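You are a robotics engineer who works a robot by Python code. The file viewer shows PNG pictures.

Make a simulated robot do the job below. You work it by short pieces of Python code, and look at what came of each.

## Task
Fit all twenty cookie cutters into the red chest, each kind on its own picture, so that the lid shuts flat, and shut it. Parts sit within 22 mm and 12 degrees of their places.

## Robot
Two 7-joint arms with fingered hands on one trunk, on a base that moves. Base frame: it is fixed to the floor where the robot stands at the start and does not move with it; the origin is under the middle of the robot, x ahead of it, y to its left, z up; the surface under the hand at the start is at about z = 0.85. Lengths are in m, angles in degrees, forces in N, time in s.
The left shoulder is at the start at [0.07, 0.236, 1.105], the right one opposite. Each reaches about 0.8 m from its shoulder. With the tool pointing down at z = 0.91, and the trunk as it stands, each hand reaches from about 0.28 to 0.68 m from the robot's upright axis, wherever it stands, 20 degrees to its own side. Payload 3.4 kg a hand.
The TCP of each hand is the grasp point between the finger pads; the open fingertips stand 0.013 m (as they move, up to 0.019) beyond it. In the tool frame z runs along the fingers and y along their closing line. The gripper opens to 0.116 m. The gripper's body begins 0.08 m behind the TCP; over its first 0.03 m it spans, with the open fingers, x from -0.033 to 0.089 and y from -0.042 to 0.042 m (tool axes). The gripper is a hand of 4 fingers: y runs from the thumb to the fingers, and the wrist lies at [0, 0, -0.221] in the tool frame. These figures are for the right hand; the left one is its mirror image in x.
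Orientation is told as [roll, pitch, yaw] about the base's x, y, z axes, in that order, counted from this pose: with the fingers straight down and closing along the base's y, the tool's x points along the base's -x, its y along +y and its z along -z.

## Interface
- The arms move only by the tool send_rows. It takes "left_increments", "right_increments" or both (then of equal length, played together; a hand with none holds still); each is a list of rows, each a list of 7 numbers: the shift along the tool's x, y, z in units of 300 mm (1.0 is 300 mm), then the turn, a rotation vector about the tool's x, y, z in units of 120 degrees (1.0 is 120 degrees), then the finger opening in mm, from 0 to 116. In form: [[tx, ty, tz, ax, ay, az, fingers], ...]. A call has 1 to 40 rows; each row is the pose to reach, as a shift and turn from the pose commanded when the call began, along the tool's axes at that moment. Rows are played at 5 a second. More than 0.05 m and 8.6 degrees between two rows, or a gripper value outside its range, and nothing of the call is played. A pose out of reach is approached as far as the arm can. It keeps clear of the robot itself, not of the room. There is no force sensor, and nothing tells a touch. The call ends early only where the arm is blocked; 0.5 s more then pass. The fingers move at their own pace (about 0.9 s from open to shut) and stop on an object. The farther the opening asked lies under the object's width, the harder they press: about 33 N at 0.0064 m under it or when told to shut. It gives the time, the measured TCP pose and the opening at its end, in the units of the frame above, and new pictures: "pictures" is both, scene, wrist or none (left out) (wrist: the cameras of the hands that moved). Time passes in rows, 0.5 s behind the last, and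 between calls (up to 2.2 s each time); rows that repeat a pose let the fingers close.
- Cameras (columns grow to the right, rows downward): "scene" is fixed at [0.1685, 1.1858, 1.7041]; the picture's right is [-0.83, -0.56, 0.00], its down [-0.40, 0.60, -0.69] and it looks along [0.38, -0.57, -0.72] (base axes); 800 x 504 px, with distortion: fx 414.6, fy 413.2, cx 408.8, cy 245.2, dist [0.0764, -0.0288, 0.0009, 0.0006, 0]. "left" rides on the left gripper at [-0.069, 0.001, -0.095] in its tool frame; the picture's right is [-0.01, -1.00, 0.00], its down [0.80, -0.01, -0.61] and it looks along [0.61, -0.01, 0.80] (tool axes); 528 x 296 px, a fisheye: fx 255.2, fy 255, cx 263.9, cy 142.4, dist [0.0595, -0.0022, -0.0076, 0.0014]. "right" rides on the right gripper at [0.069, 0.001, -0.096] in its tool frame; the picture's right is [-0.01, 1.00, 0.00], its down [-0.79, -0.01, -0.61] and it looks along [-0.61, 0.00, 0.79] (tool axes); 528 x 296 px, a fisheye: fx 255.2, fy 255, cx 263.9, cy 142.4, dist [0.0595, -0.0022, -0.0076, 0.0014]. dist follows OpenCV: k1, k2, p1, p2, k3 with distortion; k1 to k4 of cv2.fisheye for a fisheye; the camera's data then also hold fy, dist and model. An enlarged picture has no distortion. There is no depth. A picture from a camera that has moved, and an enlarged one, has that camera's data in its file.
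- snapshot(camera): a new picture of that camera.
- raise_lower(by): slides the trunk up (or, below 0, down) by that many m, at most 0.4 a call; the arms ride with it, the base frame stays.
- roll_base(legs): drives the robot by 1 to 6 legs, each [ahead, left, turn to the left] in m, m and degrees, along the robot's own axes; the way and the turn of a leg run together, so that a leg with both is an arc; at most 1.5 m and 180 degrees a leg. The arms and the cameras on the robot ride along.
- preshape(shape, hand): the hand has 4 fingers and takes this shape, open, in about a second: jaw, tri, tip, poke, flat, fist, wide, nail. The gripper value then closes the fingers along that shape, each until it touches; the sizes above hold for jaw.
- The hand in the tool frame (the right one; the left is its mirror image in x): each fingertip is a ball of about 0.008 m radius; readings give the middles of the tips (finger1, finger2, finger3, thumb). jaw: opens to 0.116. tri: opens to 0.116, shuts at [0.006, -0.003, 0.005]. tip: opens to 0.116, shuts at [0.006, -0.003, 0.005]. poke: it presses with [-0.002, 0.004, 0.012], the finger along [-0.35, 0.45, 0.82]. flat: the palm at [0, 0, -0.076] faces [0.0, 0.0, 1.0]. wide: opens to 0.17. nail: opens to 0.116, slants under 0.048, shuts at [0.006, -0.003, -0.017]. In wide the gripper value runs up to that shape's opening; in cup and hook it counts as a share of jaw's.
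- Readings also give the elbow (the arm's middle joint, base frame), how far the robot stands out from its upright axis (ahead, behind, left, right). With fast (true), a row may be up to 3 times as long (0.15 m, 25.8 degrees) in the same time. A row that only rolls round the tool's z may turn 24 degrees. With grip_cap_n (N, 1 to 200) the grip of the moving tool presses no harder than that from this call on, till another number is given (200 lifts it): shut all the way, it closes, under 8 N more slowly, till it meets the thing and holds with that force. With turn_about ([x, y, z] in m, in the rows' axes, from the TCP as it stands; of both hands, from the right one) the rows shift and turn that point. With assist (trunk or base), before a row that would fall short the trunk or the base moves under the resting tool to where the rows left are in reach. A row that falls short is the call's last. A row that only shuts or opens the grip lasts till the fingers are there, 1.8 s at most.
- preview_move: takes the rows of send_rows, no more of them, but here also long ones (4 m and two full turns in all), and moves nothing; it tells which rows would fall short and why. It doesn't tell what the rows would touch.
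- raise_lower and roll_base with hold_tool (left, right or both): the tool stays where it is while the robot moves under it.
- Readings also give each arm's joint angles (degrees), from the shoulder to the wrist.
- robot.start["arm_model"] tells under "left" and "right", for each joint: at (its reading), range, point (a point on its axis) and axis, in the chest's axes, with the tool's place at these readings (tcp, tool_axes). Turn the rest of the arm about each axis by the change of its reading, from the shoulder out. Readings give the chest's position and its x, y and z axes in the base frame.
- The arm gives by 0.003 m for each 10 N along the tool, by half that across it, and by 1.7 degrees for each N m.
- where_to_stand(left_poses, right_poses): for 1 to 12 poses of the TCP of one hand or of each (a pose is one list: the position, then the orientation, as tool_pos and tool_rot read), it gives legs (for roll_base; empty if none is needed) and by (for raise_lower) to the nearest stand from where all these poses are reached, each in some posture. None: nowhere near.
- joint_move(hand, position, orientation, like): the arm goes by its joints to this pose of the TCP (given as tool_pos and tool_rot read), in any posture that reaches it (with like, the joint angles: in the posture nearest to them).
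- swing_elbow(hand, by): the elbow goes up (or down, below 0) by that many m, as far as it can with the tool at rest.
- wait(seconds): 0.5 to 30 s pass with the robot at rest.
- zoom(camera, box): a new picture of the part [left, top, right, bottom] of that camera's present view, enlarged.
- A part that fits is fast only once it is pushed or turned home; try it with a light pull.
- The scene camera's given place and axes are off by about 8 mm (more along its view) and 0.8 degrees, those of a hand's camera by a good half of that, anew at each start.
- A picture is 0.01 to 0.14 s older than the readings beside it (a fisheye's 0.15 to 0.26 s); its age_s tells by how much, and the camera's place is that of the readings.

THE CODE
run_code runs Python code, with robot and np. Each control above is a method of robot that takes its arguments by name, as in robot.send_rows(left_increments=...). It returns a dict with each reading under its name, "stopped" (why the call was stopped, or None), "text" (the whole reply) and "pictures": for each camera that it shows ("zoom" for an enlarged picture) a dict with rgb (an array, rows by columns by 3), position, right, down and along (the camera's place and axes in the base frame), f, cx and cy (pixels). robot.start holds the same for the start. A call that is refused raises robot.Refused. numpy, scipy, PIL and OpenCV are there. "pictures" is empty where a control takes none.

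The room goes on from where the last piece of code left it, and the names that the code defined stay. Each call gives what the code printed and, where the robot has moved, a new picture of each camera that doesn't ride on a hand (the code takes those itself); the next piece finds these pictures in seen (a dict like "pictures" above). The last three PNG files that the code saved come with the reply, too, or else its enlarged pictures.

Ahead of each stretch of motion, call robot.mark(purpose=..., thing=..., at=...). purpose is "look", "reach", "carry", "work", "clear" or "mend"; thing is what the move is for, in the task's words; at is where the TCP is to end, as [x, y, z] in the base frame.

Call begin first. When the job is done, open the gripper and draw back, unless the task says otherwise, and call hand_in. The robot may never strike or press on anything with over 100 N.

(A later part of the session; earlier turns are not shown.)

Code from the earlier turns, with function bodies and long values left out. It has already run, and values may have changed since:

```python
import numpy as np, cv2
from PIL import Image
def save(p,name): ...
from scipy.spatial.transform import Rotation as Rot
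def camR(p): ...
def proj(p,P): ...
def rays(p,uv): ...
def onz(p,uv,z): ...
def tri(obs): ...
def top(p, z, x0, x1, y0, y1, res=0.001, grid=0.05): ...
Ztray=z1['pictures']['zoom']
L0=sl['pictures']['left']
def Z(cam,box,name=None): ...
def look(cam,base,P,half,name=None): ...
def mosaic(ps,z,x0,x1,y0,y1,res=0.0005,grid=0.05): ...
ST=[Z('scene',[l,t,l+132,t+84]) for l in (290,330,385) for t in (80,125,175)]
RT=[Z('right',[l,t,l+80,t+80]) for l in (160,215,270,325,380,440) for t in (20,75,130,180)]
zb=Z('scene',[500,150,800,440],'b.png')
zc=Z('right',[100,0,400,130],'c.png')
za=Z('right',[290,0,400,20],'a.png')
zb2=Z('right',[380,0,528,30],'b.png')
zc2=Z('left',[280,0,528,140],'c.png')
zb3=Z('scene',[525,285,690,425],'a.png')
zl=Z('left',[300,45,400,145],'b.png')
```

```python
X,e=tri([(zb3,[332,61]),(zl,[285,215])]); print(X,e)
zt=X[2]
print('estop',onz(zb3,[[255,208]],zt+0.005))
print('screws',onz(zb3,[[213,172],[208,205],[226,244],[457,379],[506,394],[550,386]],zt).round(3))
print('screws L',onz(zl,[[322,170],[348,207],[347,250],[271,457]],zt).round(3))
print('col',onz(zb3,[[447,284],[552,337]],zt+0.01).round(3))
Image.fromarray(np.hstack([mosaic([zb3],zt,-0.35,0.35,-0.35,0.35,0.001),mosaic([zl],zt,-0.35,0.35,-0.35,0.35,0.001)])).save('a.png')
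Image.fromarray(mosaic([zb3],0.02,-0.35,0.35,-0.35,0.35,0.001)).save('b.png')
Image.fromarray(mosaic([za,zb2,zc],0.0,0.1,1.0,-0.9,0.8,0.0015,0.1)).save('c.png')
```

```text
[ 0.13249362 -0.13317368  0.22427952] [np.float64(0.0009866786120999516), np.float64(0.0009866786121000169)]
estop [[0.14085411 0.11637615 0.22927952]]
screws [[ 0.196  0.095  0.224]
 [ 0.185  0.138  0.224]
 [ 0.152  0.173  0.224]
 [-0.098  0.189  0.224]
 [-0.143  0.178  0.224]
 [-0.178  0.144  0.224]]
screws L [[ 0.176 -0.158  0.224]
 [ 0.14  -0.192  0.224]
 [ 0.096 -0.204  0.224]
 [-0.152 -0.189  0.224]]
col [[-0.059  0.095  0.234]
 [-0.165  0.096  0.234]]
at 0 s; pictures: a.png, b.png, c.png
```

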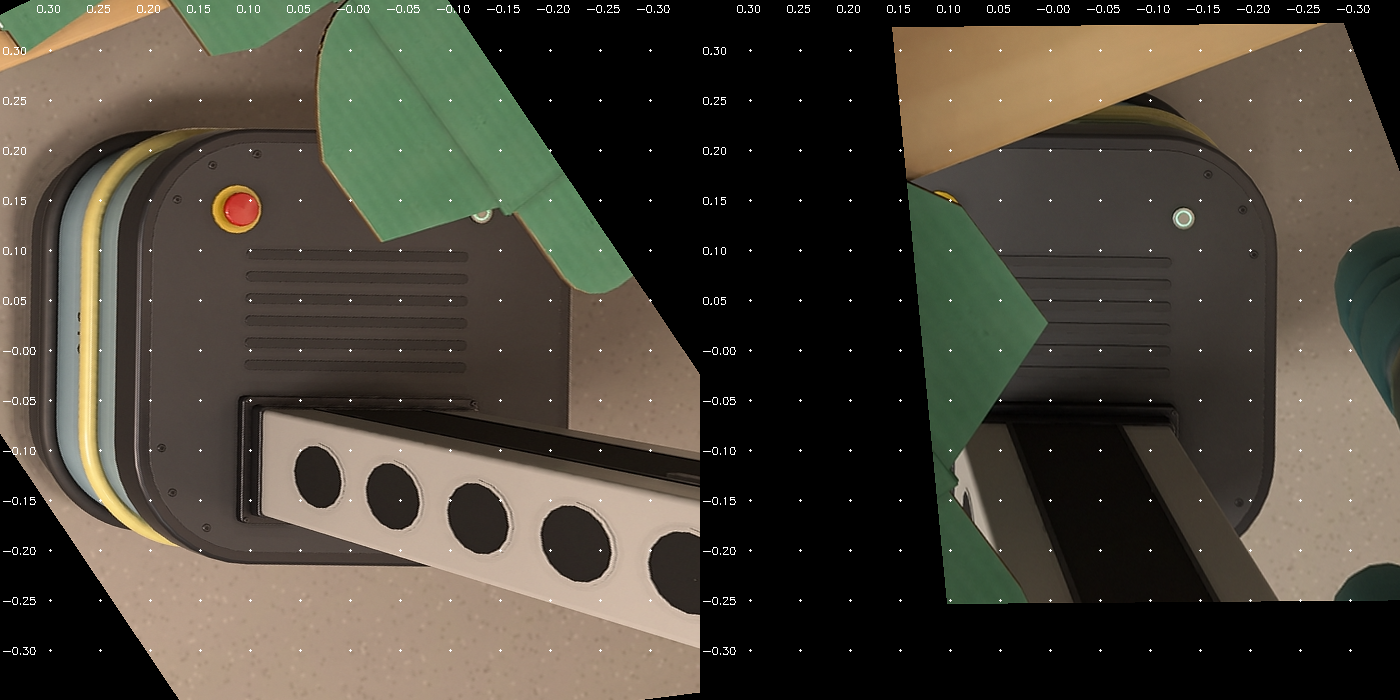

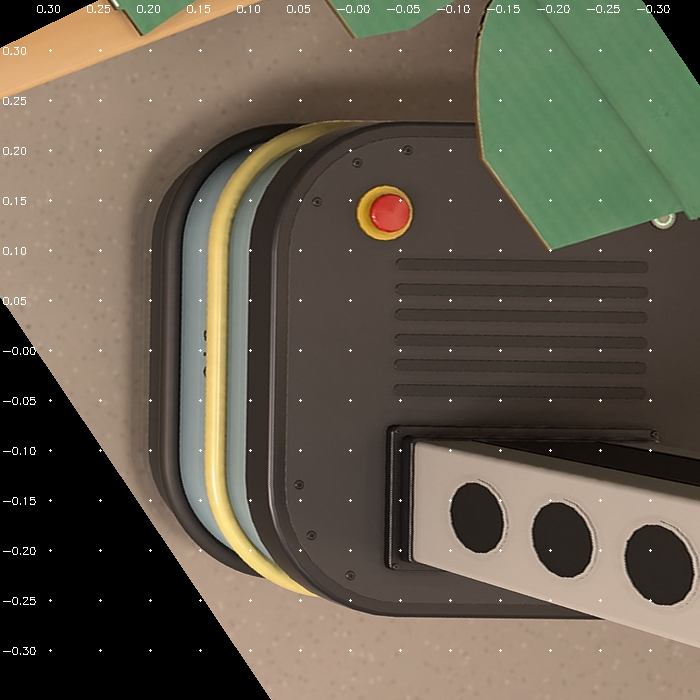

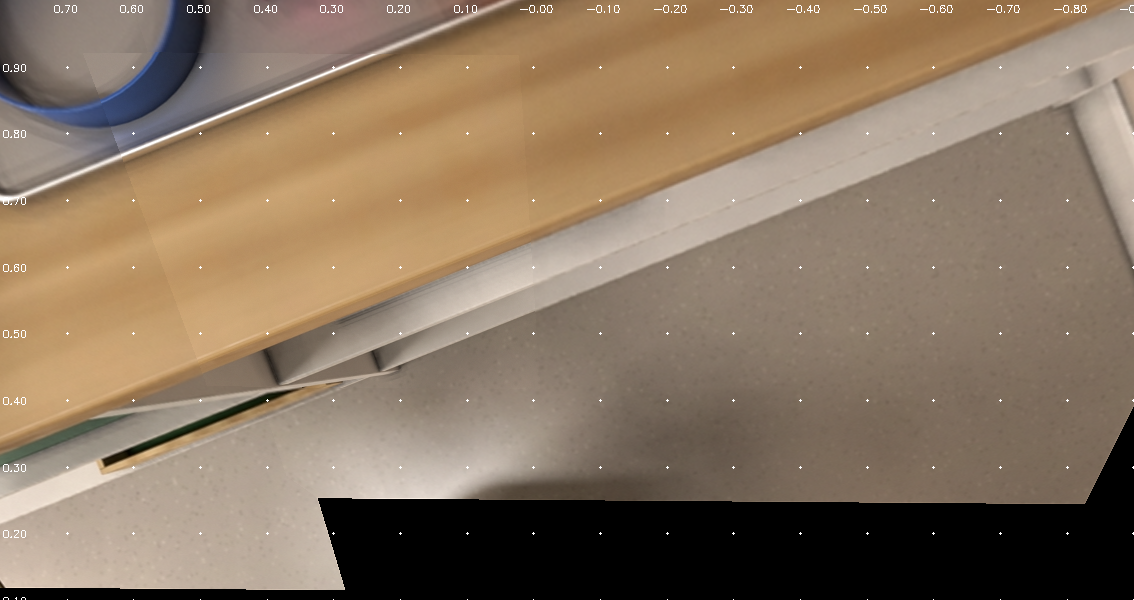

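```python
import time
def ony(p,uv,y):
    d=rays(p,uv); t=(y-p['position'][1])/d[:,1]; return p['position']+d*t[:,None]
for y in (0.13,0.15,0.17): print(y,ony(zb,[[597,148],[503,113]],y).round(3))
print('cabinet',onz(L0,[[200,227],[280,212],[300,212],[470,165]],0).round(2))
zl2=Z('left',[280,190,440,296],'a.png')
AM=robot.start['arm_model']['right']
def fk(q):
    R=np.eye(3); t=np.zeros(3); pts=[]
    for i in range(7):
        a=np.array(AM['axis'][i]); a=a/np.linalg.norm(a); p=np.array(AM['point'][i])
        pts.append(R@p+t)
        Ri=Rot.from_rotvec(a*np.radians(q[i]-AM['at'][i])).as_matrix()
        t=R@(p-Ri@p)+t; R=R@Ri
    return R@np.array(AM['tcp'])+t, R@np.array(AM['tool_axes']).T, np.array(pts)
for e in (2,6,10,14,18,24,30,40,50,60,90,120,144):
    q=list(AM['at']); q[3]=e; p,R,pts=fk(q); print(e,np.linalg.norm(pts[5]-pts[1]).round(4),end='; ')
print()
MT=[Z('scene',[l,t,l+132,t+84]) for l in (385,490) for t in (190,255,300)]
Image.fromarray(np.hstack([mosaic(MT,0.852,0.05,0.75,0.1,0.8,0.001),mosaic([L0,zc2],0.852,0.05,0.75,0.1,0.8,0.001)])).save('b.png')
```

```text
0.13 [[-0.031  0.13   0.941]
 [ 0.103  0.13   0.944]]
0.15 [[-0.027  0.15   0.956]
 [ 0.104  0.15   0.958]]
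0.17 [[-0.023  0.17   0.97 ]
 [ 0.105  0.17   0.973]]
cabinet [[-1.35  0.85  0.  ]
 [-1.1   0.15 -0.  ]
 [-1.1  -0.01  0.  ]
 [-0.62 -1.44  0.  ]]
2 0.5779; 6 0.5792; 10 0.5798; 14 0.5797; 18 0.5789; 24 0.5763; 30 0.5722; 40 0.5619; 50 0.5473; 60 0.5286; 90 0.449; 120 0.3391; 144 0.2346;
at 0 s; pictures: a.png, b.png
```

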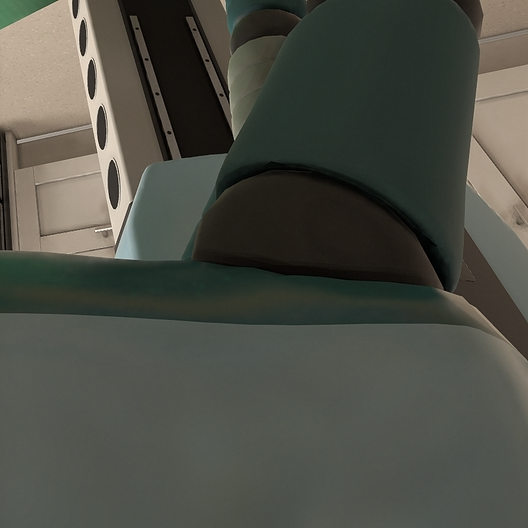

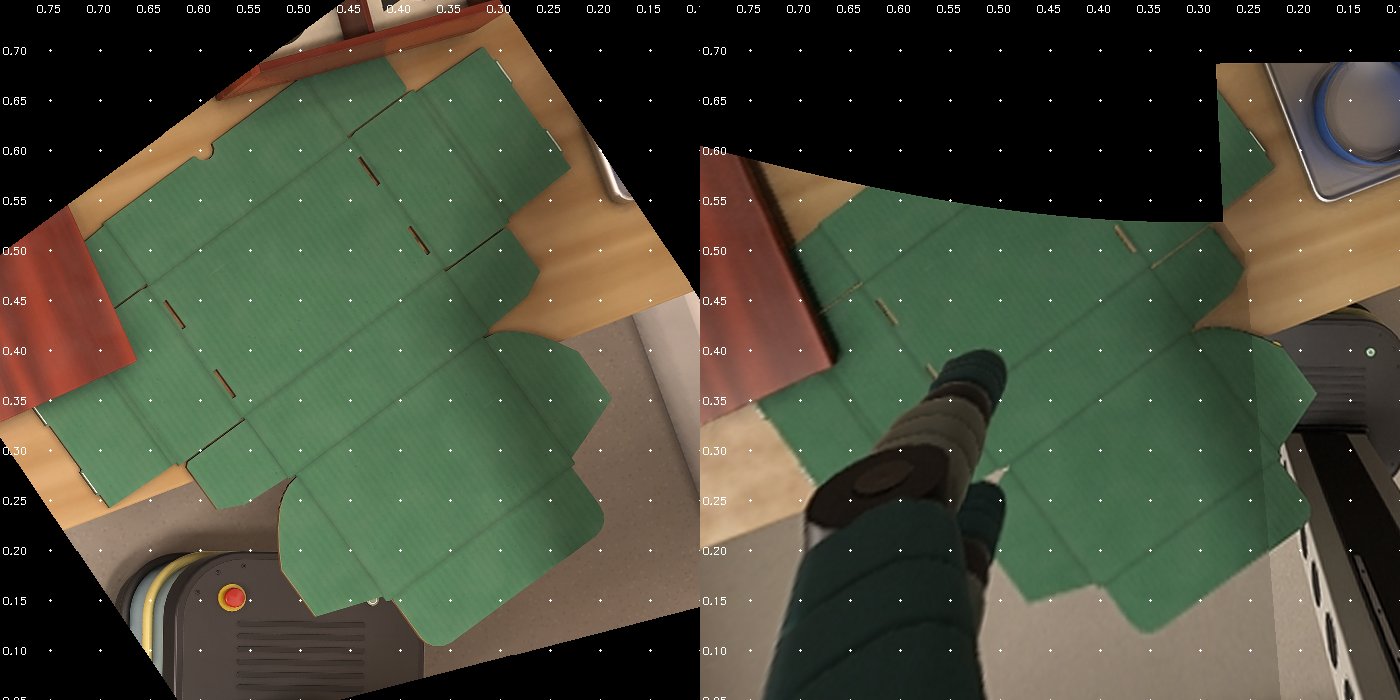

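```python
def crop(ps,c,z,half,res):
    return mosaic(ps,z,c[0]-half,c[0]+half,c[1]-half,c[1]+half,res,0)
ims=[crop(RT,c,0.885,0.065,0.00025) for c in ([1.015,-0.135],[1.11,-0.01],[0.80,-0.243],[0.865,-0.09],[0.95,0.052],[0.825,0.005])]
ims=[i[:520,:520] for i in ims]
Image.fromarray(np.vstack([np.hstack(ims[:3]),np.hstack(ims[3:])])).save('a.png')
ims=[crop(ST,c,0.885,0.065,0.00025) for c in ([1.005,-0.145],[1.11,-0.015],[0.99,0.28],[0.915,0.13],[0.745,0.21],[0.825,0.005])]
ims=[i[:520,:520] for i in ims]
Image.fromarray(np.vstack([np.hstack(ims[:3]),np.hstack(ims[3:])])).save('b.png')
```

```text
at 0 s; pictures: a.png, b.png
```

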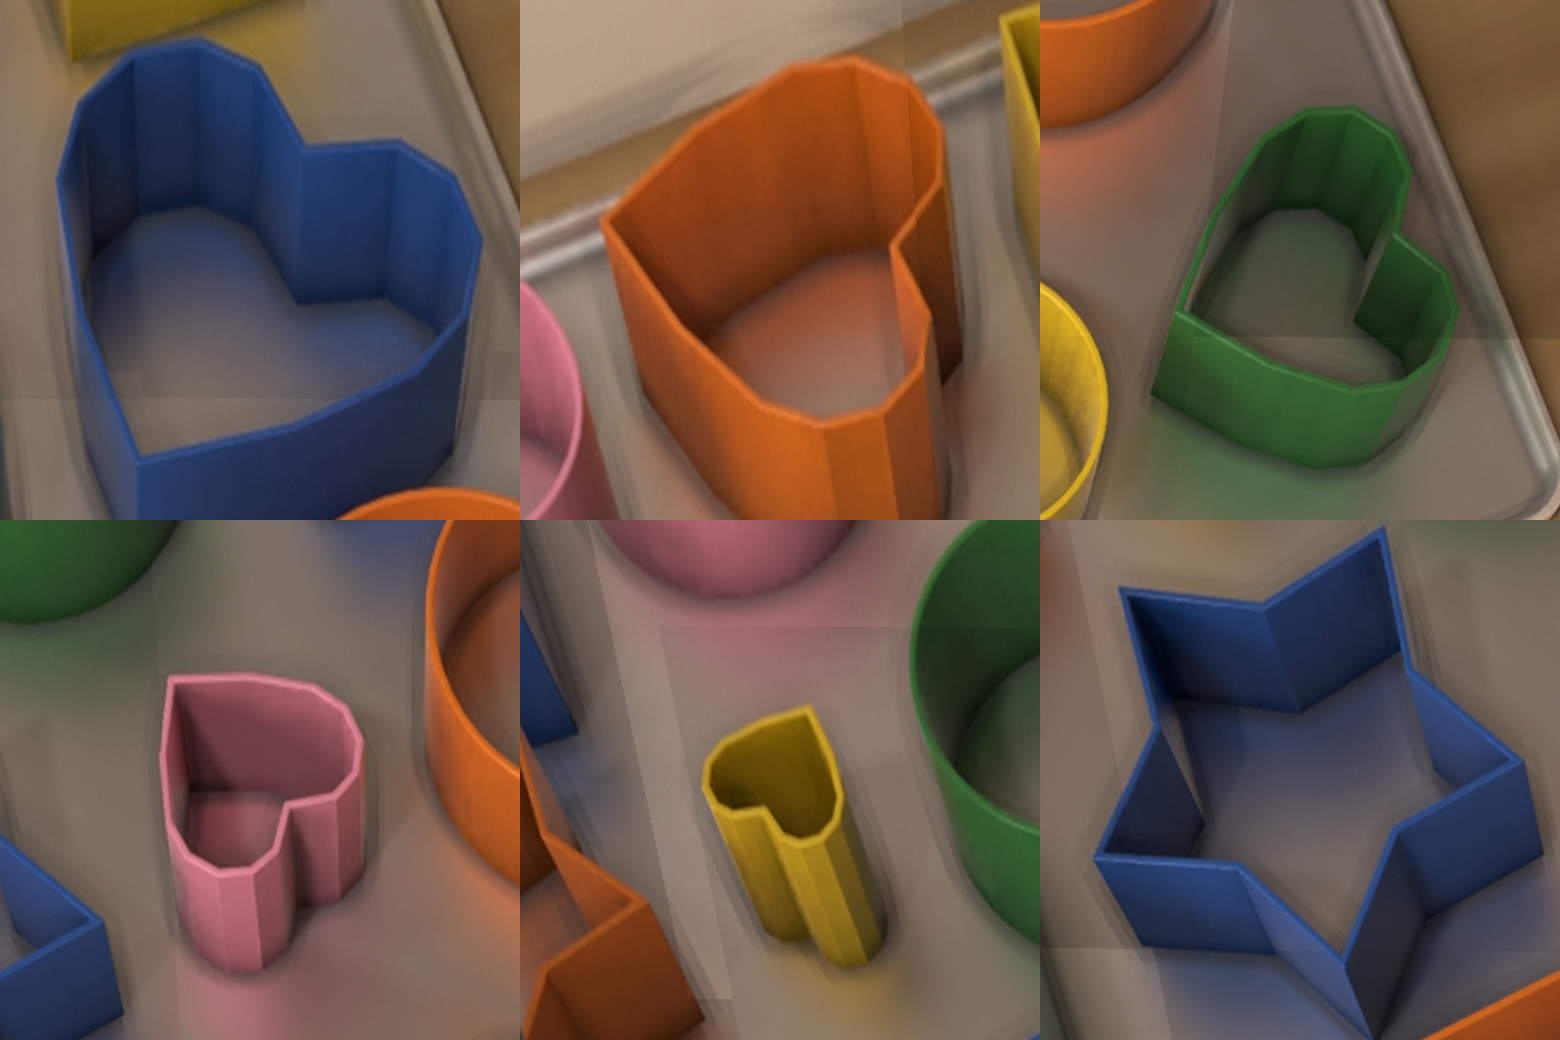

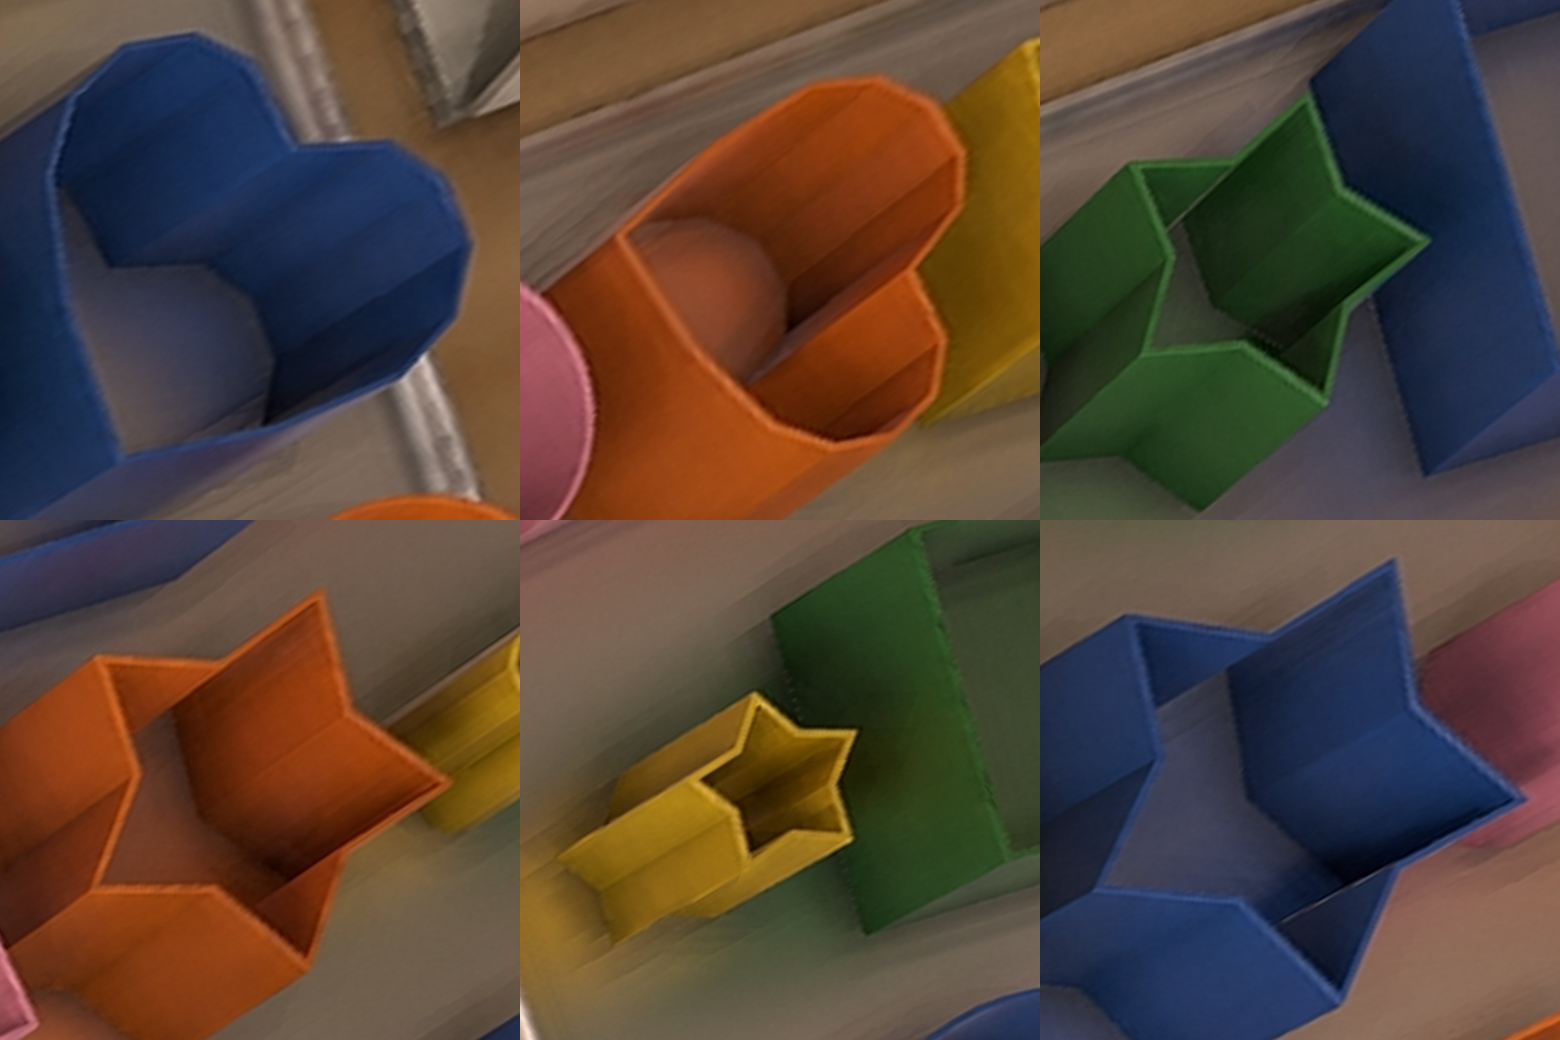

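```python
src=r'''
import numpy as np, cv2
from scipy.ndimage import map_coordinates, gaussian_filter1d
from scipy.spatial.transform import Rotation as Rot
from scipy.optimize import least_squares
PAR={'H':0.035,'T':0.0016,'star':0.55}
def offset(P,d):
    e=np.roll(P,-1,0)-P; e/=np.linalg.norm(e,axis=1)[:,None]; n=np.c_[e[:,1],-e[:,0]]; m=np.roll(n,1,0)
    return P+d*(n+m)/(1+(n*m).sum(1))[:,None]
def outline(kind,s):
    # outer outline, ccw; s = half width (circle radius, star point radius); star point / heart tip along +x / -x
    if kind=='circle': a=np.arange(48)*2*np.pi/48; return s*np.c_[np.cos(a),np.sin(a)]
    if kind=='square': return s*np.array([[1,1],[-1,1],[-1,-1],[1,-1.]])
    if kind=='star':
        a=np.arange(10)*np.pi/5; r=np.where(np.arange(10)%2,PAR['star'],1.); return s*r[:,None]*np.c_[np.cos(a),np.sin(a)]
    h=np.array(PAR['heart']); side=h[2:].reshape(6,2)   # notch x, tip x, then the +y side from notch to tip
    return s*np.vstack([[h[0],0],side,[h[1],0],(side*[1,-1])[::-1]])
def loops(kind,s):
    Po=outline(kind,s); Pi=offset(Po,-PAR['T']); H=PAR['H']
    f=lambda P,z:np.c_[P,np.full(len(P),z)]
    return np.vstack([f(Po,H),f(Pi,H),f(Po,0),f(Pi,0)])
def topo(n):
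    E=[(k*n+i,k*n+(i+1)%n) for k in range(4) for i in range(n)]+[(i,2*n+i) for i in range(n)]+[(n+i,3*n+i) for i in range(n)]
    Q=[(a*n+i,a*n+(i+1)%n,b*n+(i+1)%n,b*n+i) for a,b in ((0,2),(1,3),(0,1)) for i in range(n)]
    return np.array(E),np.array(Q)
def pose(c):
    R=Rot.from_euler('z',c['yaw'],degrees=True).as_matrix()
    R=Rot.from_rotvec(np.radians([c.get('rx',0),c.get('ry',0),0])).as_matrix()@R
    return R,np.array([c['x'],c['y'],c['z']])
def verts(c):
    R,t=pose(c); return loops(c['kind'],c['s'])@R.T+t
def cmask(p,c,proj):
    V=verts(c); uv=proj(p,V); E,Q=topo(len(V)//4); m=np.zeros(p['rgb'].shape[:2],np.uint8)
    if np.abs(uv).max()>2e4 or ((V-p['position'])@p['along']).min()<0.01: return m
    for q in Q: cv2.fillConvexPoly(m,np.round(uv[q]*16).astype(np.int32),1,8,4)
    return m
HUE={'blue':(220,18,0.50),'green':(115,28,0.45),'orange':(21,9,0.76),'yellow':(45,9,0.76),'pink':(347,13,0.33)}
def cmap(p,col):
    k='cm_'+col
    if k not in p:
        hsv=cv2.cvtColor(cv2.GaussianBlur(p['rgb'].astype(np.float32)/255,(0,0),0.8),cv2.COLOR_RGB2HSV)
        h0,w,s0=HUE[col]; dh=np.abs((hsv[...,0]-h0+180)%360-180)
        p[k]=(np.clip((w-dh)/(0.5*w)+0.5,0,1)*np.clip((hsv[...,1]-s0)/0.2+0.5,0,1)).astype(np.float16)
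    return p[k].astype(np.float32)
def edges(p,c,proj,L,occ=None,step=5,only=None):
    V=verts(c); n=len(V)//4; E,Q=topo(n); uv=proj(p,V); Hh,W=p['rgb'].shape[:2]
    if uv[:,0].max()<0 or uv[:,0].min()>W or uv[:,1].max()<0 or uv[:,1].min()>Hh: return None
    m=cmask(p,c,proj)
    if m.sum()<50: return None
    if only=='top': E=E[:2*n]
    ia=[];ib=[];w=[]
    for a,b in E:
        l=np.linalg.norm(uv[a]-uv[b]); k=max(1,int(min(l,3000)/step))
        ia+=[a]*k; ib+=[b]*k; w+=list((np.arange(k)+0.5)/k)
    ia,ib,w=map(np.array,(ia,ib,w)); X=V[ia]*(1-w[:,None])+V[ib]*w[:,None]; q=proj(p,X)
    t=uv[ib]-uv[ia]; t/=np.linalg.norm(t,axis=1)[:,None]+1e-9; N=np.c_[t[:,1],-t[:,0]]
    ok=(q[:,0]>L+4)&(q[:,0]<W-L-5)&(q[:,1]>L+4)&(q[:,1]<Hh-L-5)
    g=lambda im,pts:map_coordinates(im,[pts[...,1],pts[...,0]],order=1,mode='nearest')
    mf=m.astype(np.float32); a=g(mf,q+1.8*N); b=g(mf,q-1.8*N)
    ok&=np.abs(a-b)>0.6; N=np.where((a>b)[:,None],-N,N)
    ok&=g(mf,q+5*N)<0.3
    if occ is not None: ok&=(g(occ.astype(np.float32),q)<0.1)
    ia,ib,w,q,N=ia[ok],ib[ok],w[ok],q[ok],N[ok]
    if len(q)==0: return None
    s=np.arange(-L-3,L+3.01,0.5); pts=q[:,None]+s[None,:,None]*N[:,None]
    pr=g(cmap(p,c['col']),pts); d=(pr[:,:-8]-pr[:,8:]); ss=s[4:-4]
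    sc=d*np.exp(-0.5*(ss/(L*0.9))**2); j=sc.argmax(1); r=np.arange(len(j)); good=d[r,j]>0.4
    rgb=np.stack([g(p['rgb'][...,k].astype(np.float32),pts) for k in range(3)],-1)
    gr=np.linalg.norm(gaussian_filter1d(rgb,1.6,axis=1,order=1),axis=-1)[:,4:-4]
    gr=gr*np.exp(-0.5*((ss[None]-ss[j][:,None])/1.8)**2); j2=gr.argmax(1)
    wg=gr**4*(np.abs(np.arange(len(ss))[None]-j2[:,None])<=3); off=(wg*ss).sum(1)/(wg.sum(1)+1e-9)
    if good.sum()==0: return None
    return dict(ia=ia[good],ib=ib[good],w=w[good],q=(q+off[:,None]*N)[good],N=N[good],tot=len(q))
def eres(p,c,e,proj,V=None):
    if V is None: V=verts(c)
    X=V[e['ia']]*(1-e['w'][:,None])+V[e['ib']]*e['w'][:,None]
    return ((proj(p,X)-e['q'])*e['N']).sum(1)
SC={'x':1e-3,'y':1e-3,'z':1e-3,'s':1e-3,'yaw':1.,'rx':1.,'ry':1.}
def fit(ps,c,proj,free=('x','y','yaw'),Lmm=(8,5,3,1.5,1),occ=None,prior=None,only=None):
    c=dict(c); c0=dict(c); free=[f for f in free if not(f=='yaw' and c['kind']=='circle')]
    for Lm in Lmm:
        es=[]
        for i,p in enumerate(ps):
            k=p['f']/np.linalg.norm(pose(c)[1]-p['position'])*1e-3
            e=edges(p,c,proj,max(2.5,Lm*k),None if occ is None else occ[i],only=only)
            if e is not None: es.append((p,e,k))
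        if sum(len(e['w']) for _,e,_ in es)<8: c['n']=0; c['rms']=9; c['frac']=0; return c
        def mk(x):
            d=dict(c)
            for f,v in zip(free,x): d[f]=c.get(f,0)+v*SC[f]
            return d
        def res(x):
            d=mk(x); V=verts(d); r=[eres(p,d,e,proj,V)/k for p,e,k in es]
            r.append(np.array([(d.get(f,0)-c0.get(f,0))/SC[f]*(prior or {}).get(f,0.01) for f in free]))
            return np.concatenate(r)
        o=least_squares(res,np.zeros(len(free)),loss='cauchy',f_scale=max(0.2,Lm*0.2),diff_step=None,x_scale=1.0,max_nfev=30)
        c=mk(o.x)
    r=np.abs(o.fun[:-len(free)]); c['n']=int((r<0.5).sum()); c['rms']=float(np.median(r)); c['frac']=c['n']/sum(e['tot'] for _,e,_ in es)
    return c
def draw(p,cs,proj,im=None,bottom=True):
    im=p['rgb'].copy() if im is None else im
    for c in cs:
        V=verts(c); n=len(V)//4; uv=proj(p,V)
        if np.abs(uv).max()>2e4: continue
        cv2.polylines(im,[np.round(uv[:n]*16).astype(np.int32)],True,(255,255,255),1,cv2.LINE_AA,4)
        if bottom: cv2.polylines(im,[np.round(uv[2*n:3*n]*16).astype(np.int32)],True,(0,255,255),1,cv2.LINE_AA,4)
    return im
'''
open('fitlib.py','w').write(src); exec(src)
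px=np.array([(137,463),(80,318),(58,182),(77,102),(130,52),(200,38),(262,66),(307,146),(400,140),(458,176),(483,241),(468,312),(418,373),(297,428)],float)
W=np.c_[-px[:,1],-px[:,0]]*0.25
ax=W[7]-W[0]; ax/=np.linalg.norm(ax); Lc=(W-W[0])@np.array([ax,[-ax[1],ax[0]]]).T
print(Lc.round(1), np.degrees(np.arctan2(ax[1],ax[0])))
side=(Lc[6:0:-1]+Lc[8:]*[1,-1])/2; s=side[:,1].max(); cx=side[:,0].max()/2
PAR['heart']=list(np.r_[Lc[7,0]-cx,-cx,(side-[cx,0]).ravel()]/s); print(s,np.round(PAR['heart'],3))
def C(kind,col,x,y,yaw,s): return dict(kind=kind,col=col,x=x,y=y,z=0.851,yaw=yaw,s=s)
lst=[C('circle','blue',.638,.133,0,.0535),C('circle','orange',.908,-.18,0,.049),C('circle','green',.98,-.025,0,.044),C('circle','pink',1.073,.078,0,.039),C('circle','yellow',.765,-.158,0,.0345),
C('square','blue',1.028,.18,17,.0535),C('square','orange',.725,-.06,27,.047),C('square','green',.785,.125,16,.042),C('square','pink',.872,.236,25,.038),C('square','yellow',1.148,-.105,16,.032),
C('star','blue',.832,.003,-19,.058),C('star','orange',.912,.132,-19,.048),C('star','green',.988,.283,-20,.039),C('star','pink',.682,.035,15,.03),C('star','yellow',.747,.21,15,.02),
C('heart','blue',1.018,-.133,-28,.054),C('heart','orange',1.116,-.012,-95,.044),C('heart','green',.805,-.248,-70,.036),C('heart','pink',.868,-.086,-136,.026),C('heart','yellow',.95,.052,157,.017)]
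CU={c['col']+' '+c['kind']:c for c in lst}
FS={};FR={}
for k,c in CU.items():
    FS[k]=fit(ST,c,proj,('x','y','yaw','s')); FR[k]=fit(RT,c,proj,('x','y','yaw','s'))
    print('%-14s'%k,*['| %.4f %.4f %6.1f s%.1f n%4d rms%.2f'%(f['x'],f['y'],f['yaw'],f['s']*1e3,f['n'],f['rms']) for f in (FS[k],FR[k])])
save({'rgb':draw(Ztray,FS.values(),proj)},'a.png')
```

```text
[[  0.    0. ]
 [ 25.2  29.7]
 [ 52.6  50.6]
 [ 72.4  55.9]
 [ 89.7  50.1]
 [101.1  36.3]
 [102.2  19.4]
 [ 89.9  -0. ]
 [102.2 -19.8]
 [101.2 -36.8]
 [ 89.8 -50. ]
 [ 72.4 -55.1]
 [ 53.  -51.3]
 [ 26.6 -31.1]] -28.203662653218338
55.47816613228314 [ 0.7   -0.921  0.921  0.353  0.901  0.659  0.696  0.902  0.384  1.
  0.03   0.918 -0.454  0.548]
blue circle    | 0.6395 0.1359    0.0 s51.7 n 143 rms0.28 | 0.6462 0.1321    0.0 s54.1 n 287 rms0.08
orange circle  | 0.8961 -0.1836    0.0 s49.5 n  89 rms0.31 | 0.9069 -0.1810    0.0 s49.6 n 327 rms0.09
green circle   | 0.9730 -0.0288    0.0 s44.6 n 106 rms0.44 | 0.9786 -0.0252    0.0 s44.6 n 205 rms0.11
pink circle    | 1.0694 0.0725    0.0 s40.1 n 202 rms0.29 | 1.0789 0.0817    0.0 s39.5 n 164 rms0.19
yellow circle  | 0.7514 -0.1589    0.0 s34.5 n  18 rms0.14 | 0.7638 -0.1598    0.0 s34.9 n 279 rms0.06
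blue square    | 1.0284 0.1812   16.8 s53.3 n 394 rms0.10 | 1.0261 0.1856   21.2 s52.3 n  39 rms0.31
orange square  | 0.7180 -0.0594   25.5 s43.9 n 186 rms0.24 | 0.7235 -0.0601   26.8 s47.5 n 727 rms0.06
green square   | 0.7782 0.1257   16.5 s43.1 n 318 rms0.13 | 0.7754 0.1000   15.6 s25.5 n  74 rms0.06
pink square    | 0.8724 0.2370   25.4 s37.6 n 287 rms0.11 | 0.8720 0.2360   25.0 s38.0 n   0 rms9.00
yellow square  | 1.1432 -0.1167   16.3 s31.5 n  89 rms0.12 | 1.1534 -0.1092   18.5 s28.5 n  89 rms0.17
blue star      | 0.8269 0.0060  -24.3 s58.8 n 201 rms0.50 | 0.8361 0.0096  -24.8 s56.2 n 191 rms0.37
orange star    | 0.9157 0.1320  -19.4 s50.0 n 326 rms0.33 | 0.9147 0.1341  -12.9 s49.6 n  73 rms0.11
green star     | 0.9915 0.2892  -15.6 s41.2 n 156 rms0.30 | 0.9880 0.2830  -20.0 s39.0 n   0 rms9.00
pink star      | 0.6740 0.0399   10.8 s32.2 n  77 rms0.20 | 0.6854 0.0374   12.2 s31.7 n 140 rms0.51
yellow star    | 0.7477 0.2052   15.5 s23.5 n 121 rms0.17 | 0.7488 0.2119   14.2 s19.1 n  12 rms0.04
blue heart     | 0.9993 -0.1329  -30.0 s55.6 n 137 rms0.19 | 1.0153 -0.1311  -19.1 s50.9 n  66 rms0.50
orange heart   | 1.1105 -0.0147  -96.4 s46.7 n 133 rms0.12 | 1.1196 -0.0079  -99.2 s41.9 n  73 rms0.31
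green heart    | 0.8006 -0.2515  -78.6 s19.8 n   8 rms1.50 | 0.8009 -0.2428  -71.8 s34.1 n 234 rms0.09
pink heart     | 0.8616 -0.0861 -138.2 s27.7 n  78 rms0.14 | 0.8729 -0.0829 -137.4 s25.4 n 154 rms0.20
yellow heart   | 0.9475 0.0478  161.5 s18.1 n 154 rms0.26 | 0.9515 0.0533  155.7 s15.8 n 167 rms0.14
at 0 s; pictures: a.png
```

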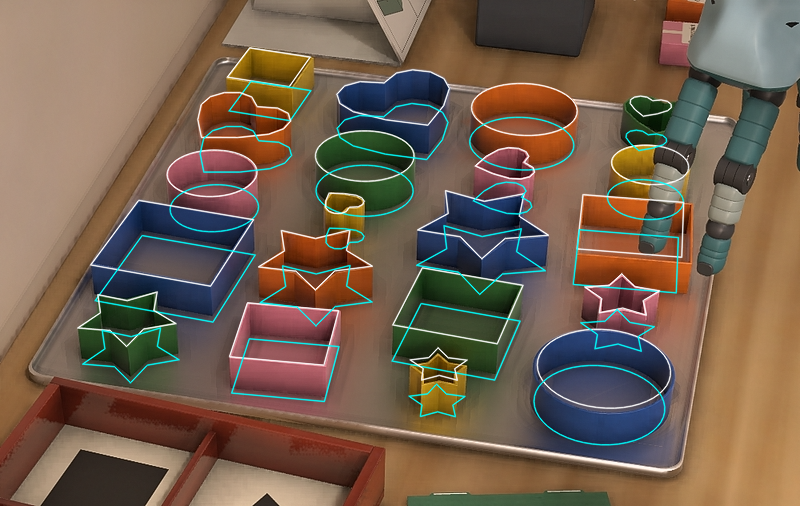

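```python
PAR['H']=0.030
size0={'circle':[54,49.3,44.4,39.5,34.7],'square':[53,47.7,42.6,37.4,32],'star':[59,49.6,40.2,31,21.5],'heart':[55,45.3,35.8,26.4,17]}
COLS=['blue','orange','green','pink','yellow']
for k,c in CU.items():
    c['z']=0.855; c['s']=size0[c['kind']][COLS.index(c['col'])]*1e-3
    FS[k]=fit(ST,c,proj); FR[k]=fit(RT,c,proj)
    FS[k]=fit(ST,FS[k],proj,('x','y','yaw','s'),(2,1.5,1)); FR[k]=fit(RT,FR[k],proj,('x','y','yaw','s'),(2,1.5,1))
    print('%-14s'%k,*['| %.4f %.4f %6.1f s%.1f n%4d fr%.2f rms%.2f'%(f['x'],f['y'],f['yaw'],f['s']*1e3,f['n'],f['frac'],f['rms']) for f in (FS[k],FR[k])])
save({'rgb':draw(Ztray,FS.values(),proj)},'a.png')
```

```text
blue circle    | 0.6386 0.1378    0.0 s54.8 n 201 fr0.54 rms0.28 | 0.6466 0.1328    0.0 s54.2 n 296 fr0.35 rms0.09
orange circle  | 0.8967 -0.1853    0.0 s49.8 n 132 fr0.51 rms0.26 | 0.9081 -0.1812    0.0 s49.7 n 337 fr0.53 rms0.18
green circle   | 0.9736 -0.0303    0.0 s45.1 n 186 fr0.42 rms0.26 | 0.9804 -0.0250    0.0 s44.6 n 228 fr0.42 rms0.33
pink circle    | 1.0706 0.0710    0.0 s40.1 n 218 fr0.50 rms0.26 | 1.0739 0.0796    0.0 s39.7 n 253 fr0.72 rms0.16
yellow circle  | 0.7512 -0.1602    0.0 s35.3 n  26 fr0.20 rms0.12 | 0.7646 -0.1599    0.0 s35.0 n 298 fr0.57 rms0.09
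blue square    | 1.0296 0.1797   16.8 s53.4 n 507 fr0.60 rms0.26 | 1.0280 0.1903   20.8 s53.9 n  51 fr0.11 rms0.42
orange square  | 0.7129 -0.0586   25.5 s48.2 n 298 fr0.57 rms0.25 | 0.7241 -0.0599   26.9 s47.6 n 761 fr0.65 rms0.08
green square   | 0.7789 0.1241   16.5 s43.3 n 434 fr0.63 rms0.22 | 0.7851 0.1233   18.3 s42.7 n 122 fr0.16 rms0.07
pink square    | 0.8725 0.2361   25.4 s38.2 n 380 fr0.58 rms0.11 | 0.8720 0.2360   25.0 s37.4 n   0 fr0.00 rms9.00
yellow square  | 1.1422 -0.1172   16.4 s33.2 n 182 fr0.54 rms0.15 | 1.1505 -0.1066   18.6 s32.4 n 133 fr0.56 rms0.20
blue star      | 0.8280 0.0055  -25.3 s60.1 n 266 fr0.40 rms0.55 | 0.8357 0.0073  -23.0 s60.9 n 206 fr0.29 rms0.58
orange star    | 0.9164 0.1314  -19.8 s50.5 n 414 fr0.48 rms0.40 | 0.9168 0.1348  -12.8 s49.3 n  83 fr0.23 rms0.27
green star     | 0.9926 0.2883  -14.6 s41.2 n 199 fr0.58 rms0.36 | 0.9880 0.2830  -20.0 s40.2 n   0 fr0.00 rms9.00
pink star      | 0.6746 0.0387   10.6 s32.3 n  92 fr0.62 rms0.16 | 0.6845 0.0364   11.7 s32.3 n 194 fr0.38 rms0.46
yellow star    | 0.7450 0.2097   15.4 s23.4 n 143 fr0.90 rms0.14 | 0.7461 0.2173   53.0 s21.5 n   0 fr0.00 rms9.00
blue heart     | 1.0002 -0.1346  -29.9 s55.9 n 179 fr0.44 rms0.25 | 1.0093 -0.1282  -28.2 s55.6 n 214 fr0.42 rms0.14
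orange heart   | 1.1116 -0.0163  -96.4 s46.7 n 186 fr0.61 rms0.20 | 1.1171 -0.0068  -93.7 s45.4 n  92 fr0.46 rms0.35
green heart    | 0.8243 -0.2417 -104.3 s37.2 n   9 fr0.12 rms0.45 | 0.7991 -0.2437  -70.6 s36.6 n 285 fr0.57 rms0.14
pink heart     | 0.8625 -0.0875 -137.7 s27.8 n  86 fr0.57 rms0.14 | 0.8726 -0.0840 -136.9 s27.2 n 216 fr0.69 rms0.12
yellow heart   | 0.9476 0.0459  153.3 s17.5 n 151 fr0.61 rms0.15 | 0.9525 0.0520  155.2 s17.2 n 168 fr0.55 rms0.16
at 0 s; pictures: a.png
```

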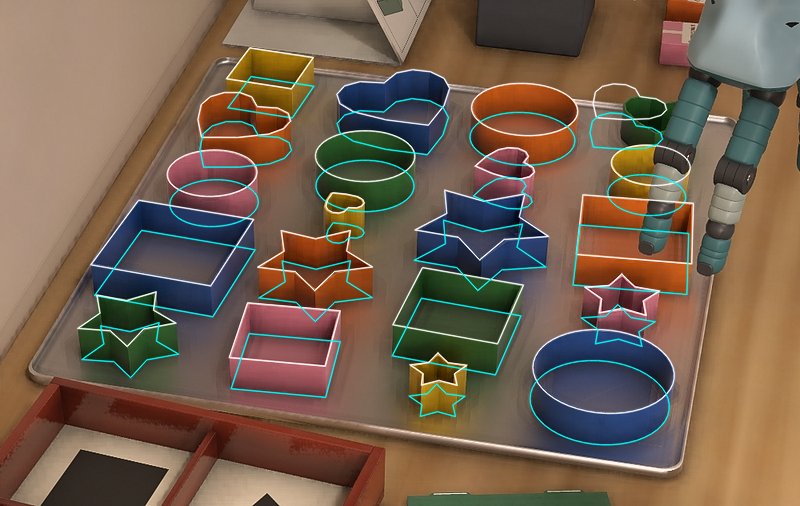

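```python
src2=r'''
from scipy.sparse import lil_matrix
def corr(p,d):
    # d: 3 shift (mm, camera axes), 3 turn (deg, camera axes)
    Rc=np.array([p['right'],p['down'],p['along']],float).T
    U,_,Vt=np.linalg.svd(Rc); Rc=U@Vt
    q=dict(p); q['position']=np.asarray(p['position'])+Rc@np.asarray(d[:3])*1e-3
    R2=Rc@Rot.from_rotvec(np.radians(d[3:6])).as_matrix(); q['right'],q['down'],q['along']=R2.T
    return q
def bundle(items,views,objs,CAL,VD,free_par=('H','T','star','z','s'),free_cal=True,fs=0.25):
    # items: (view name, picture, object name, edges); views: name -> camera
    names=sorted({o for _,_,o,_ in items}); vs=sorted({v for v,_,_,_ in items}); cams=sorted({views[v] for v in vs})
    idx={}; n=0
    def add(k,m):
        nonlocal n; idx[k]=slice(n,n+m); n+=m
    for o in names: add(('o',o),4)
    for v in vs: add(('v',v),6)
    for c in cams: add(('c',c),6)
    add('g',4); add('heart',14)
    P0=dict(PAR); P0['heart']=list(PAR['heart'])
    def setp(x):
        g=x[idx['g']]
        PAR['H']=P0['H']+g[0]*1e-3; PAR['T']=P0['T']+g[1]*1e-3; PAR['star']=P0['star']+g[2]*0.01
        PAR['heart']=list(np.array(P0['heart'])+x[idx['heart']]*0.01)
        O={}
        for o in names:
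            d=dict(objs[o]); v=x[idx[('o',o)]]; d['x']+=v[0]*1e-3; d['y']+=v[1]*1e-3; d['yaw']+=v[2]; d['s']+=v[3]*1e-3; d['z']+=g[3]*1e-3; O[o]=d
        return O,{c:CAL[c]+x[idx[('c',c)]] for c in cams},{v:VD.get(v,np.zeros(6))+x[idx[('v',v)]] for v in vs}
    ks=[p['f']/np.linalg.norm(pose(objs[o])[1]-p['position'])*1e-3 for _,p,o,_ in items]
    ne=sum(len(e['w']) for *_,e in items)
    def res(x):
        O,Cc,Vv=setp(x); VV={o:verts(O[o]) for o in names}; r=[]; cache={}
        for (v,p,o,e),k in zip(items,ks):
            if id(p) not in cache: cache[id(p)]=corr(p,Cc[views[v]]+Vv[v])
            r.append(eres(cache[id(p)],O[o],e,proj,VV[o])/k)
        r=np.concatenate(r); r=np.sign(r)*np.sqrt(np.log1p((r/fs)**2))*0.3
        pr=x*0.01
        for o in names:
            if 's' not in free_par: pr[idx[('o',o)].start+3]*=1e4
        for v in vs: pr[idx[('v',v)]]=Vv[v]/(np.r_[[.5]*3,[.12]*3] if views[v]!='scene' else 0.01)
        for c in cams:
            pr[idx[('c',c)]]=Cc[c]/(np.r_[5,5,9,[.5]*3] if c=='scene' else np.r_[3,3,4,[.3]*3]) if free_cal else x[idx[('c',c)]]*100
        for i,f in enumerate(('H','T','star','z')):
            if f not in free_par: pr[idx['g'].start+i]*=1e4
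        pr[idx['heart']]=x[idx['heart']]*(1.0 if 'heart' in free_par else 100)
        return np.r_[r,pr]
    S=lil_matrix((ne+n,n),dtype=int); a=0
    for v,p,o,e in items:
        b=a+len(e['w'])
        for k in [('o',o),('v',v),('c',views[v]),'g']+(['heart'] if objs[o]['kind']=='heart' else []): S[a:b,idx[k]]=1
        a=b
    for i in range(n): S[ne+i,i]=1
    from scipy.optimize._numdiff import approx_derivative,group_columns
    S=S.tocsr(); grp=group_columns(S); x=np.zeros(n); lam=1e-4; r=res(x)
    for it in range(25):
        J=approx_derivative(res,x,method='2-point',abs_step=1e-4,f0=r,sparsity=(S,grp)); A=(J.T@J).toarray(); g=J.T@r
        while True:
            dx=-np.linalg.solve(A+lam*np.eye(n),g); r2=res(x+dx)
            if r2@r2<=r@r or lam>1e6: break
            lam*=10
        gain=r@r-r2@r2; x=x+dx; r=r2; lam=max(lam/10,1e-5)
        if gain<0.02: break
    O,Cc,Vv=setp(x); cov=np.linalg.inv(A)
    info={c:np.sqrt(np.diag(cov)[idx[('c',c)]]).round(2) for c in cams}; info['g']=np.sqrt(np.diag(cov)[idx['g']]).round(2); info['cost']=round(float(r@r/ne),4)
    return O,Cc,Vv,info
def collect(v,ps,cs,d,Lm=1.5,step=6):
    it=[]
    for p in ps:
        q=corr(p,d)
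        for o,c in cs.items():
            k=p['f']/np.linalg.norm(pose(c)[1]-p['position'])*1e-3
            e=edges(q,c,proj,max(2.5,Lm*k),step=step)
            if e is not None and len(e['w'])>5: it.append((v,p,o,e))
        for kk in q:
            if kk.startswith('cm_'): p[kk]=q[kk]
    return it
'''
open('fitlib2.py','w').write(src2); exec(src2)
CAL={'scene':np.zeros(6),'right':np.zeros(6)}; VD={}; views={'S0':'scene','R0':'right'}
PAR['H']=0.028; PAR['star']=0.57
goodS={k:f for k,f in FS.items() if k not in('green heart','yellow circle')}
goodR={k:f for k,f in FR.items() if k not in('blue square','pink square','orange star','green star','yellow star')}
items=collect('S0',ST,goodS,np.zeros(6),2.5)+collect('R0',RT,goodR,np.zeros(6),2.5)
OB={k:dict(goodR.get(k,FS[k])) for k in CU}
t0=time.time()
O,Cc,Vv,info=bundle(items,views,OB,CAL,VD,fs=3.0); OB.update(O); CAL.update(Cc); VD.update(Vv); print(info,CAL,time.time()-t0)
for it in range(2):
    items=collect('S0',ST,OB,CAL['scene'],1.5)+collect('R0',RT,OB,CAL['right']+VD['R0'],1.5)
    O,Cc,Vv,info=bundle(items,views,OB,CAL,VD,free_par=('H','T','star','z','s','heart')); OB.update(O); CAL.update(Cc); VD.update(Vv)
    print(info,CAL,PAR,time.time()-t0)
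for k,f in OB.items(): print('%-14s %.4f %.4f %.4f %6.1f s%.2f'%(k,f['x'],f['y'],f['z'],f['yaw'],f['s']*1e3))
save({'rgb':draw(corr(Ztray,CAL['scene']),OB.values(),proj)},'a.png')
```

```text
{'right': array([2.96, 2.85, 3.74, 0.19, 0.25, 0.21]), 'scene': array([4.5 , 4.47, 7.96, 0.14, 0.19, 0.19]), 'g': array([0.47, 0.4 , 1.53, 4.46]), 'cost': 0.0031} {'scene': array([-0.34234647,  0.48096412,  1.65556678, -0.05918004, -0.21396774,
       -0.80759788]), 'right': array([-9.31913626e-02,  4.39476522e-04, -5.72045726e-01,  8.44936433e-02,
       -5.11832334e-02,  2.58538253e-01])} 3.955794334411621
{'right': array([2.94, 2.72, 3.55, 0.11, 0.15, 0.17]), 'scene': array([4.17, 3.82, 6.89, 0.03, 0.12, 0.13]), 'g': array([0.17, 0.03, 0.14, 3.88]), 'cost': 0.0709} {'scene': array([-8.6804238 , -0.14226905,  9.0499525 ,  0.09900674,  0.20200678,
       -0.44518864]), 'right': array([ 0.01563744, -1.40927367, -4.45667968,  0.13739737, -0.4524181 ,
        0.63745437])} {'H': np.float64(0.02998798937739572), 'T': np.float64(0.0005405576458194718), 'star': np.float64(0.5869574839474561), 'heart': [np.float64(0.6968880940038952), np.float64(-0.9203132577370756), np.float64(0.9194850398977918), np.float64(0.35600768887461837), np.float64(0.9006232143753726), np.float64(0.6632724080182458), np.float64(0.6991655354146467), np.float64(0.9020652936594045), np.float64(0.38265007567735626), np.float64(1.0001550180282899), np.float64(0.03153961812689118), np.float64(0.9190829207611171), np.float64(-0.4528738066624691), np.float64(0.5474223779704243)]} 14.140266418457031
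{'right': array([2.94, 2.71, 3.55, 0.11, 0.15, 0.16]), 'scene': array([4.14, 3.8 , 6.88, 0.02, 0.12, 0.13]), 'g': array([0.17, 0.02, 0.14, 3.87]), 'cost': 0.0714} {'scene': array([-12.11619956,  -1.89612646,  10.92790641,   0.11460404,
         0.37032013,  -0.26309073]), 'right': array([-0.1460751 , -2.40247211, -5.61548091,  0.1151732 , -0.61061406,
        0.82380468])} {'H': np.float64(0.030187327842716737), 'T': np.float64(0.00024317819691974297), 'star': np.float64(0.5839971891449989), 'heart': [np.float64(0.6938749400520914), np.float64(-0.9197632563843788), np.float64(0.9187195173809922), np.float64(0.3591523234567643), np.float64(0.8991511853743838), np.float64(0.6639239879719634), np.float64(0.7036453354082357), np.float64(0.9037108248518863), np.float64(0.3799065930082867), np.float64(1.0002103772324558), np.float64(0.03424070423969967), np.float64(0.9193405933423379), np.float64(-0.4525719817548322), np.float64(0.5458829621225121)]} 21.370296001434326
blue circle    0.6474 0.1330 0.8533    2.2 s54.19
orange circle  0.9049 -0.1907 0.8533   -4.7 s49.60
green circle   0.9807 -0.0341 0.8533    1.7 s44.66
pink circle    1.0764 0.0688 0.8533   -2.1 s39.94
yellow circle  0.7605 -0.1663 0.8533   -5.8 s34.85
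blue square    1.0359 0.1773 0.8533   16.5 s52.46
orange square  0.7223 -0.0644 0.8533   25.7 s47.42
green square   0.7876 0.1202 0.8533   16.5 s42.61
pink square    0.8793 0.2333 0.8533   25.6 s38.11
yellow square  1.1490 -0.1205 0.8533   16.7 s32.63
blue star      0.8354 0.0012 0.8533  -24.3 s58.59
orange star    0.9233 0.1281 0.8533  -19.1 s49.63
green star     0.9984 0.2859 0.8533  -14.7 s40.85
pink star      0.6833 0.0341 0.8533   10.6 s32.04
yellow star    0.7529 0.2059 0.8533   15.8 s23.19
blue heart     1.0079 -0.1394 0.8533  -29.2 s55.21
orange heart   1.1176 -0.0194 0.8533  -95.7 s46.03
green heart    0.7933 -0.2510 0.8533  -71.5 s36.59
pink heart     0.8705 -0.0919 0.8533 -138.0 s27.73
yellow heart   0.9546 0.0433 0.8533  156.3 s17.67
at 0 s; pictures: a.png
```

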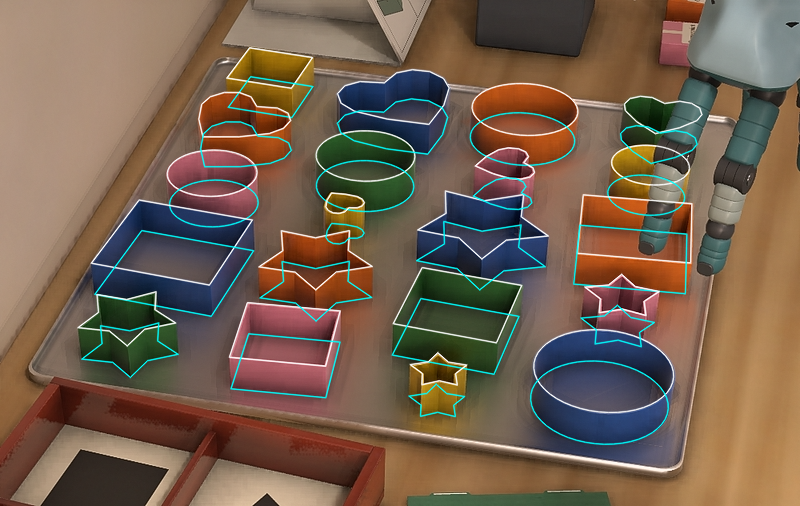

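```python
def show(p,cs,d=np.zeros(6),Lm=1.5,up=1,lines=True):
    q=corr(p,d); im=cv2.resize(p['rgb'],None,fx=up,fy=up,interpolation=cv2.INTER_CUBIC)
    q2=dict(q); q2['f']=q['f']*up; q2['cx']=(q['cx']+0.5)*up-0.5; q2['cy']=(q['cy']+0.5)*up-0.5; q2['rgb']=im
    if lines: im=draw(q2,cs,proj)
    for c in cs:
        k=p['f']/np.linalg.norm(pose(c)[1]-p['position'])*1e-3
        e=edges(q,c,proj,max(2.5,Lm*k),step=8)
        if e is not None:
            for u in e['q']: cv2.circle(im,tuple(np.round(((u+0.5)*up-0.5)*16).astype(int)),22,(255,0,0),-1,cv2.LINE_AA,4)
    return im
Image.fromarray(show(ST[4],list(OB.values()),CAL['scene'],up=2)).save('a.png')
Image.fromarray(show(RT[9],list(OB.values()),CAL['right']+VD['R0'],up=2)).save('b.png')
```

```text
at 0 s; pictures: a.png, b.png
```

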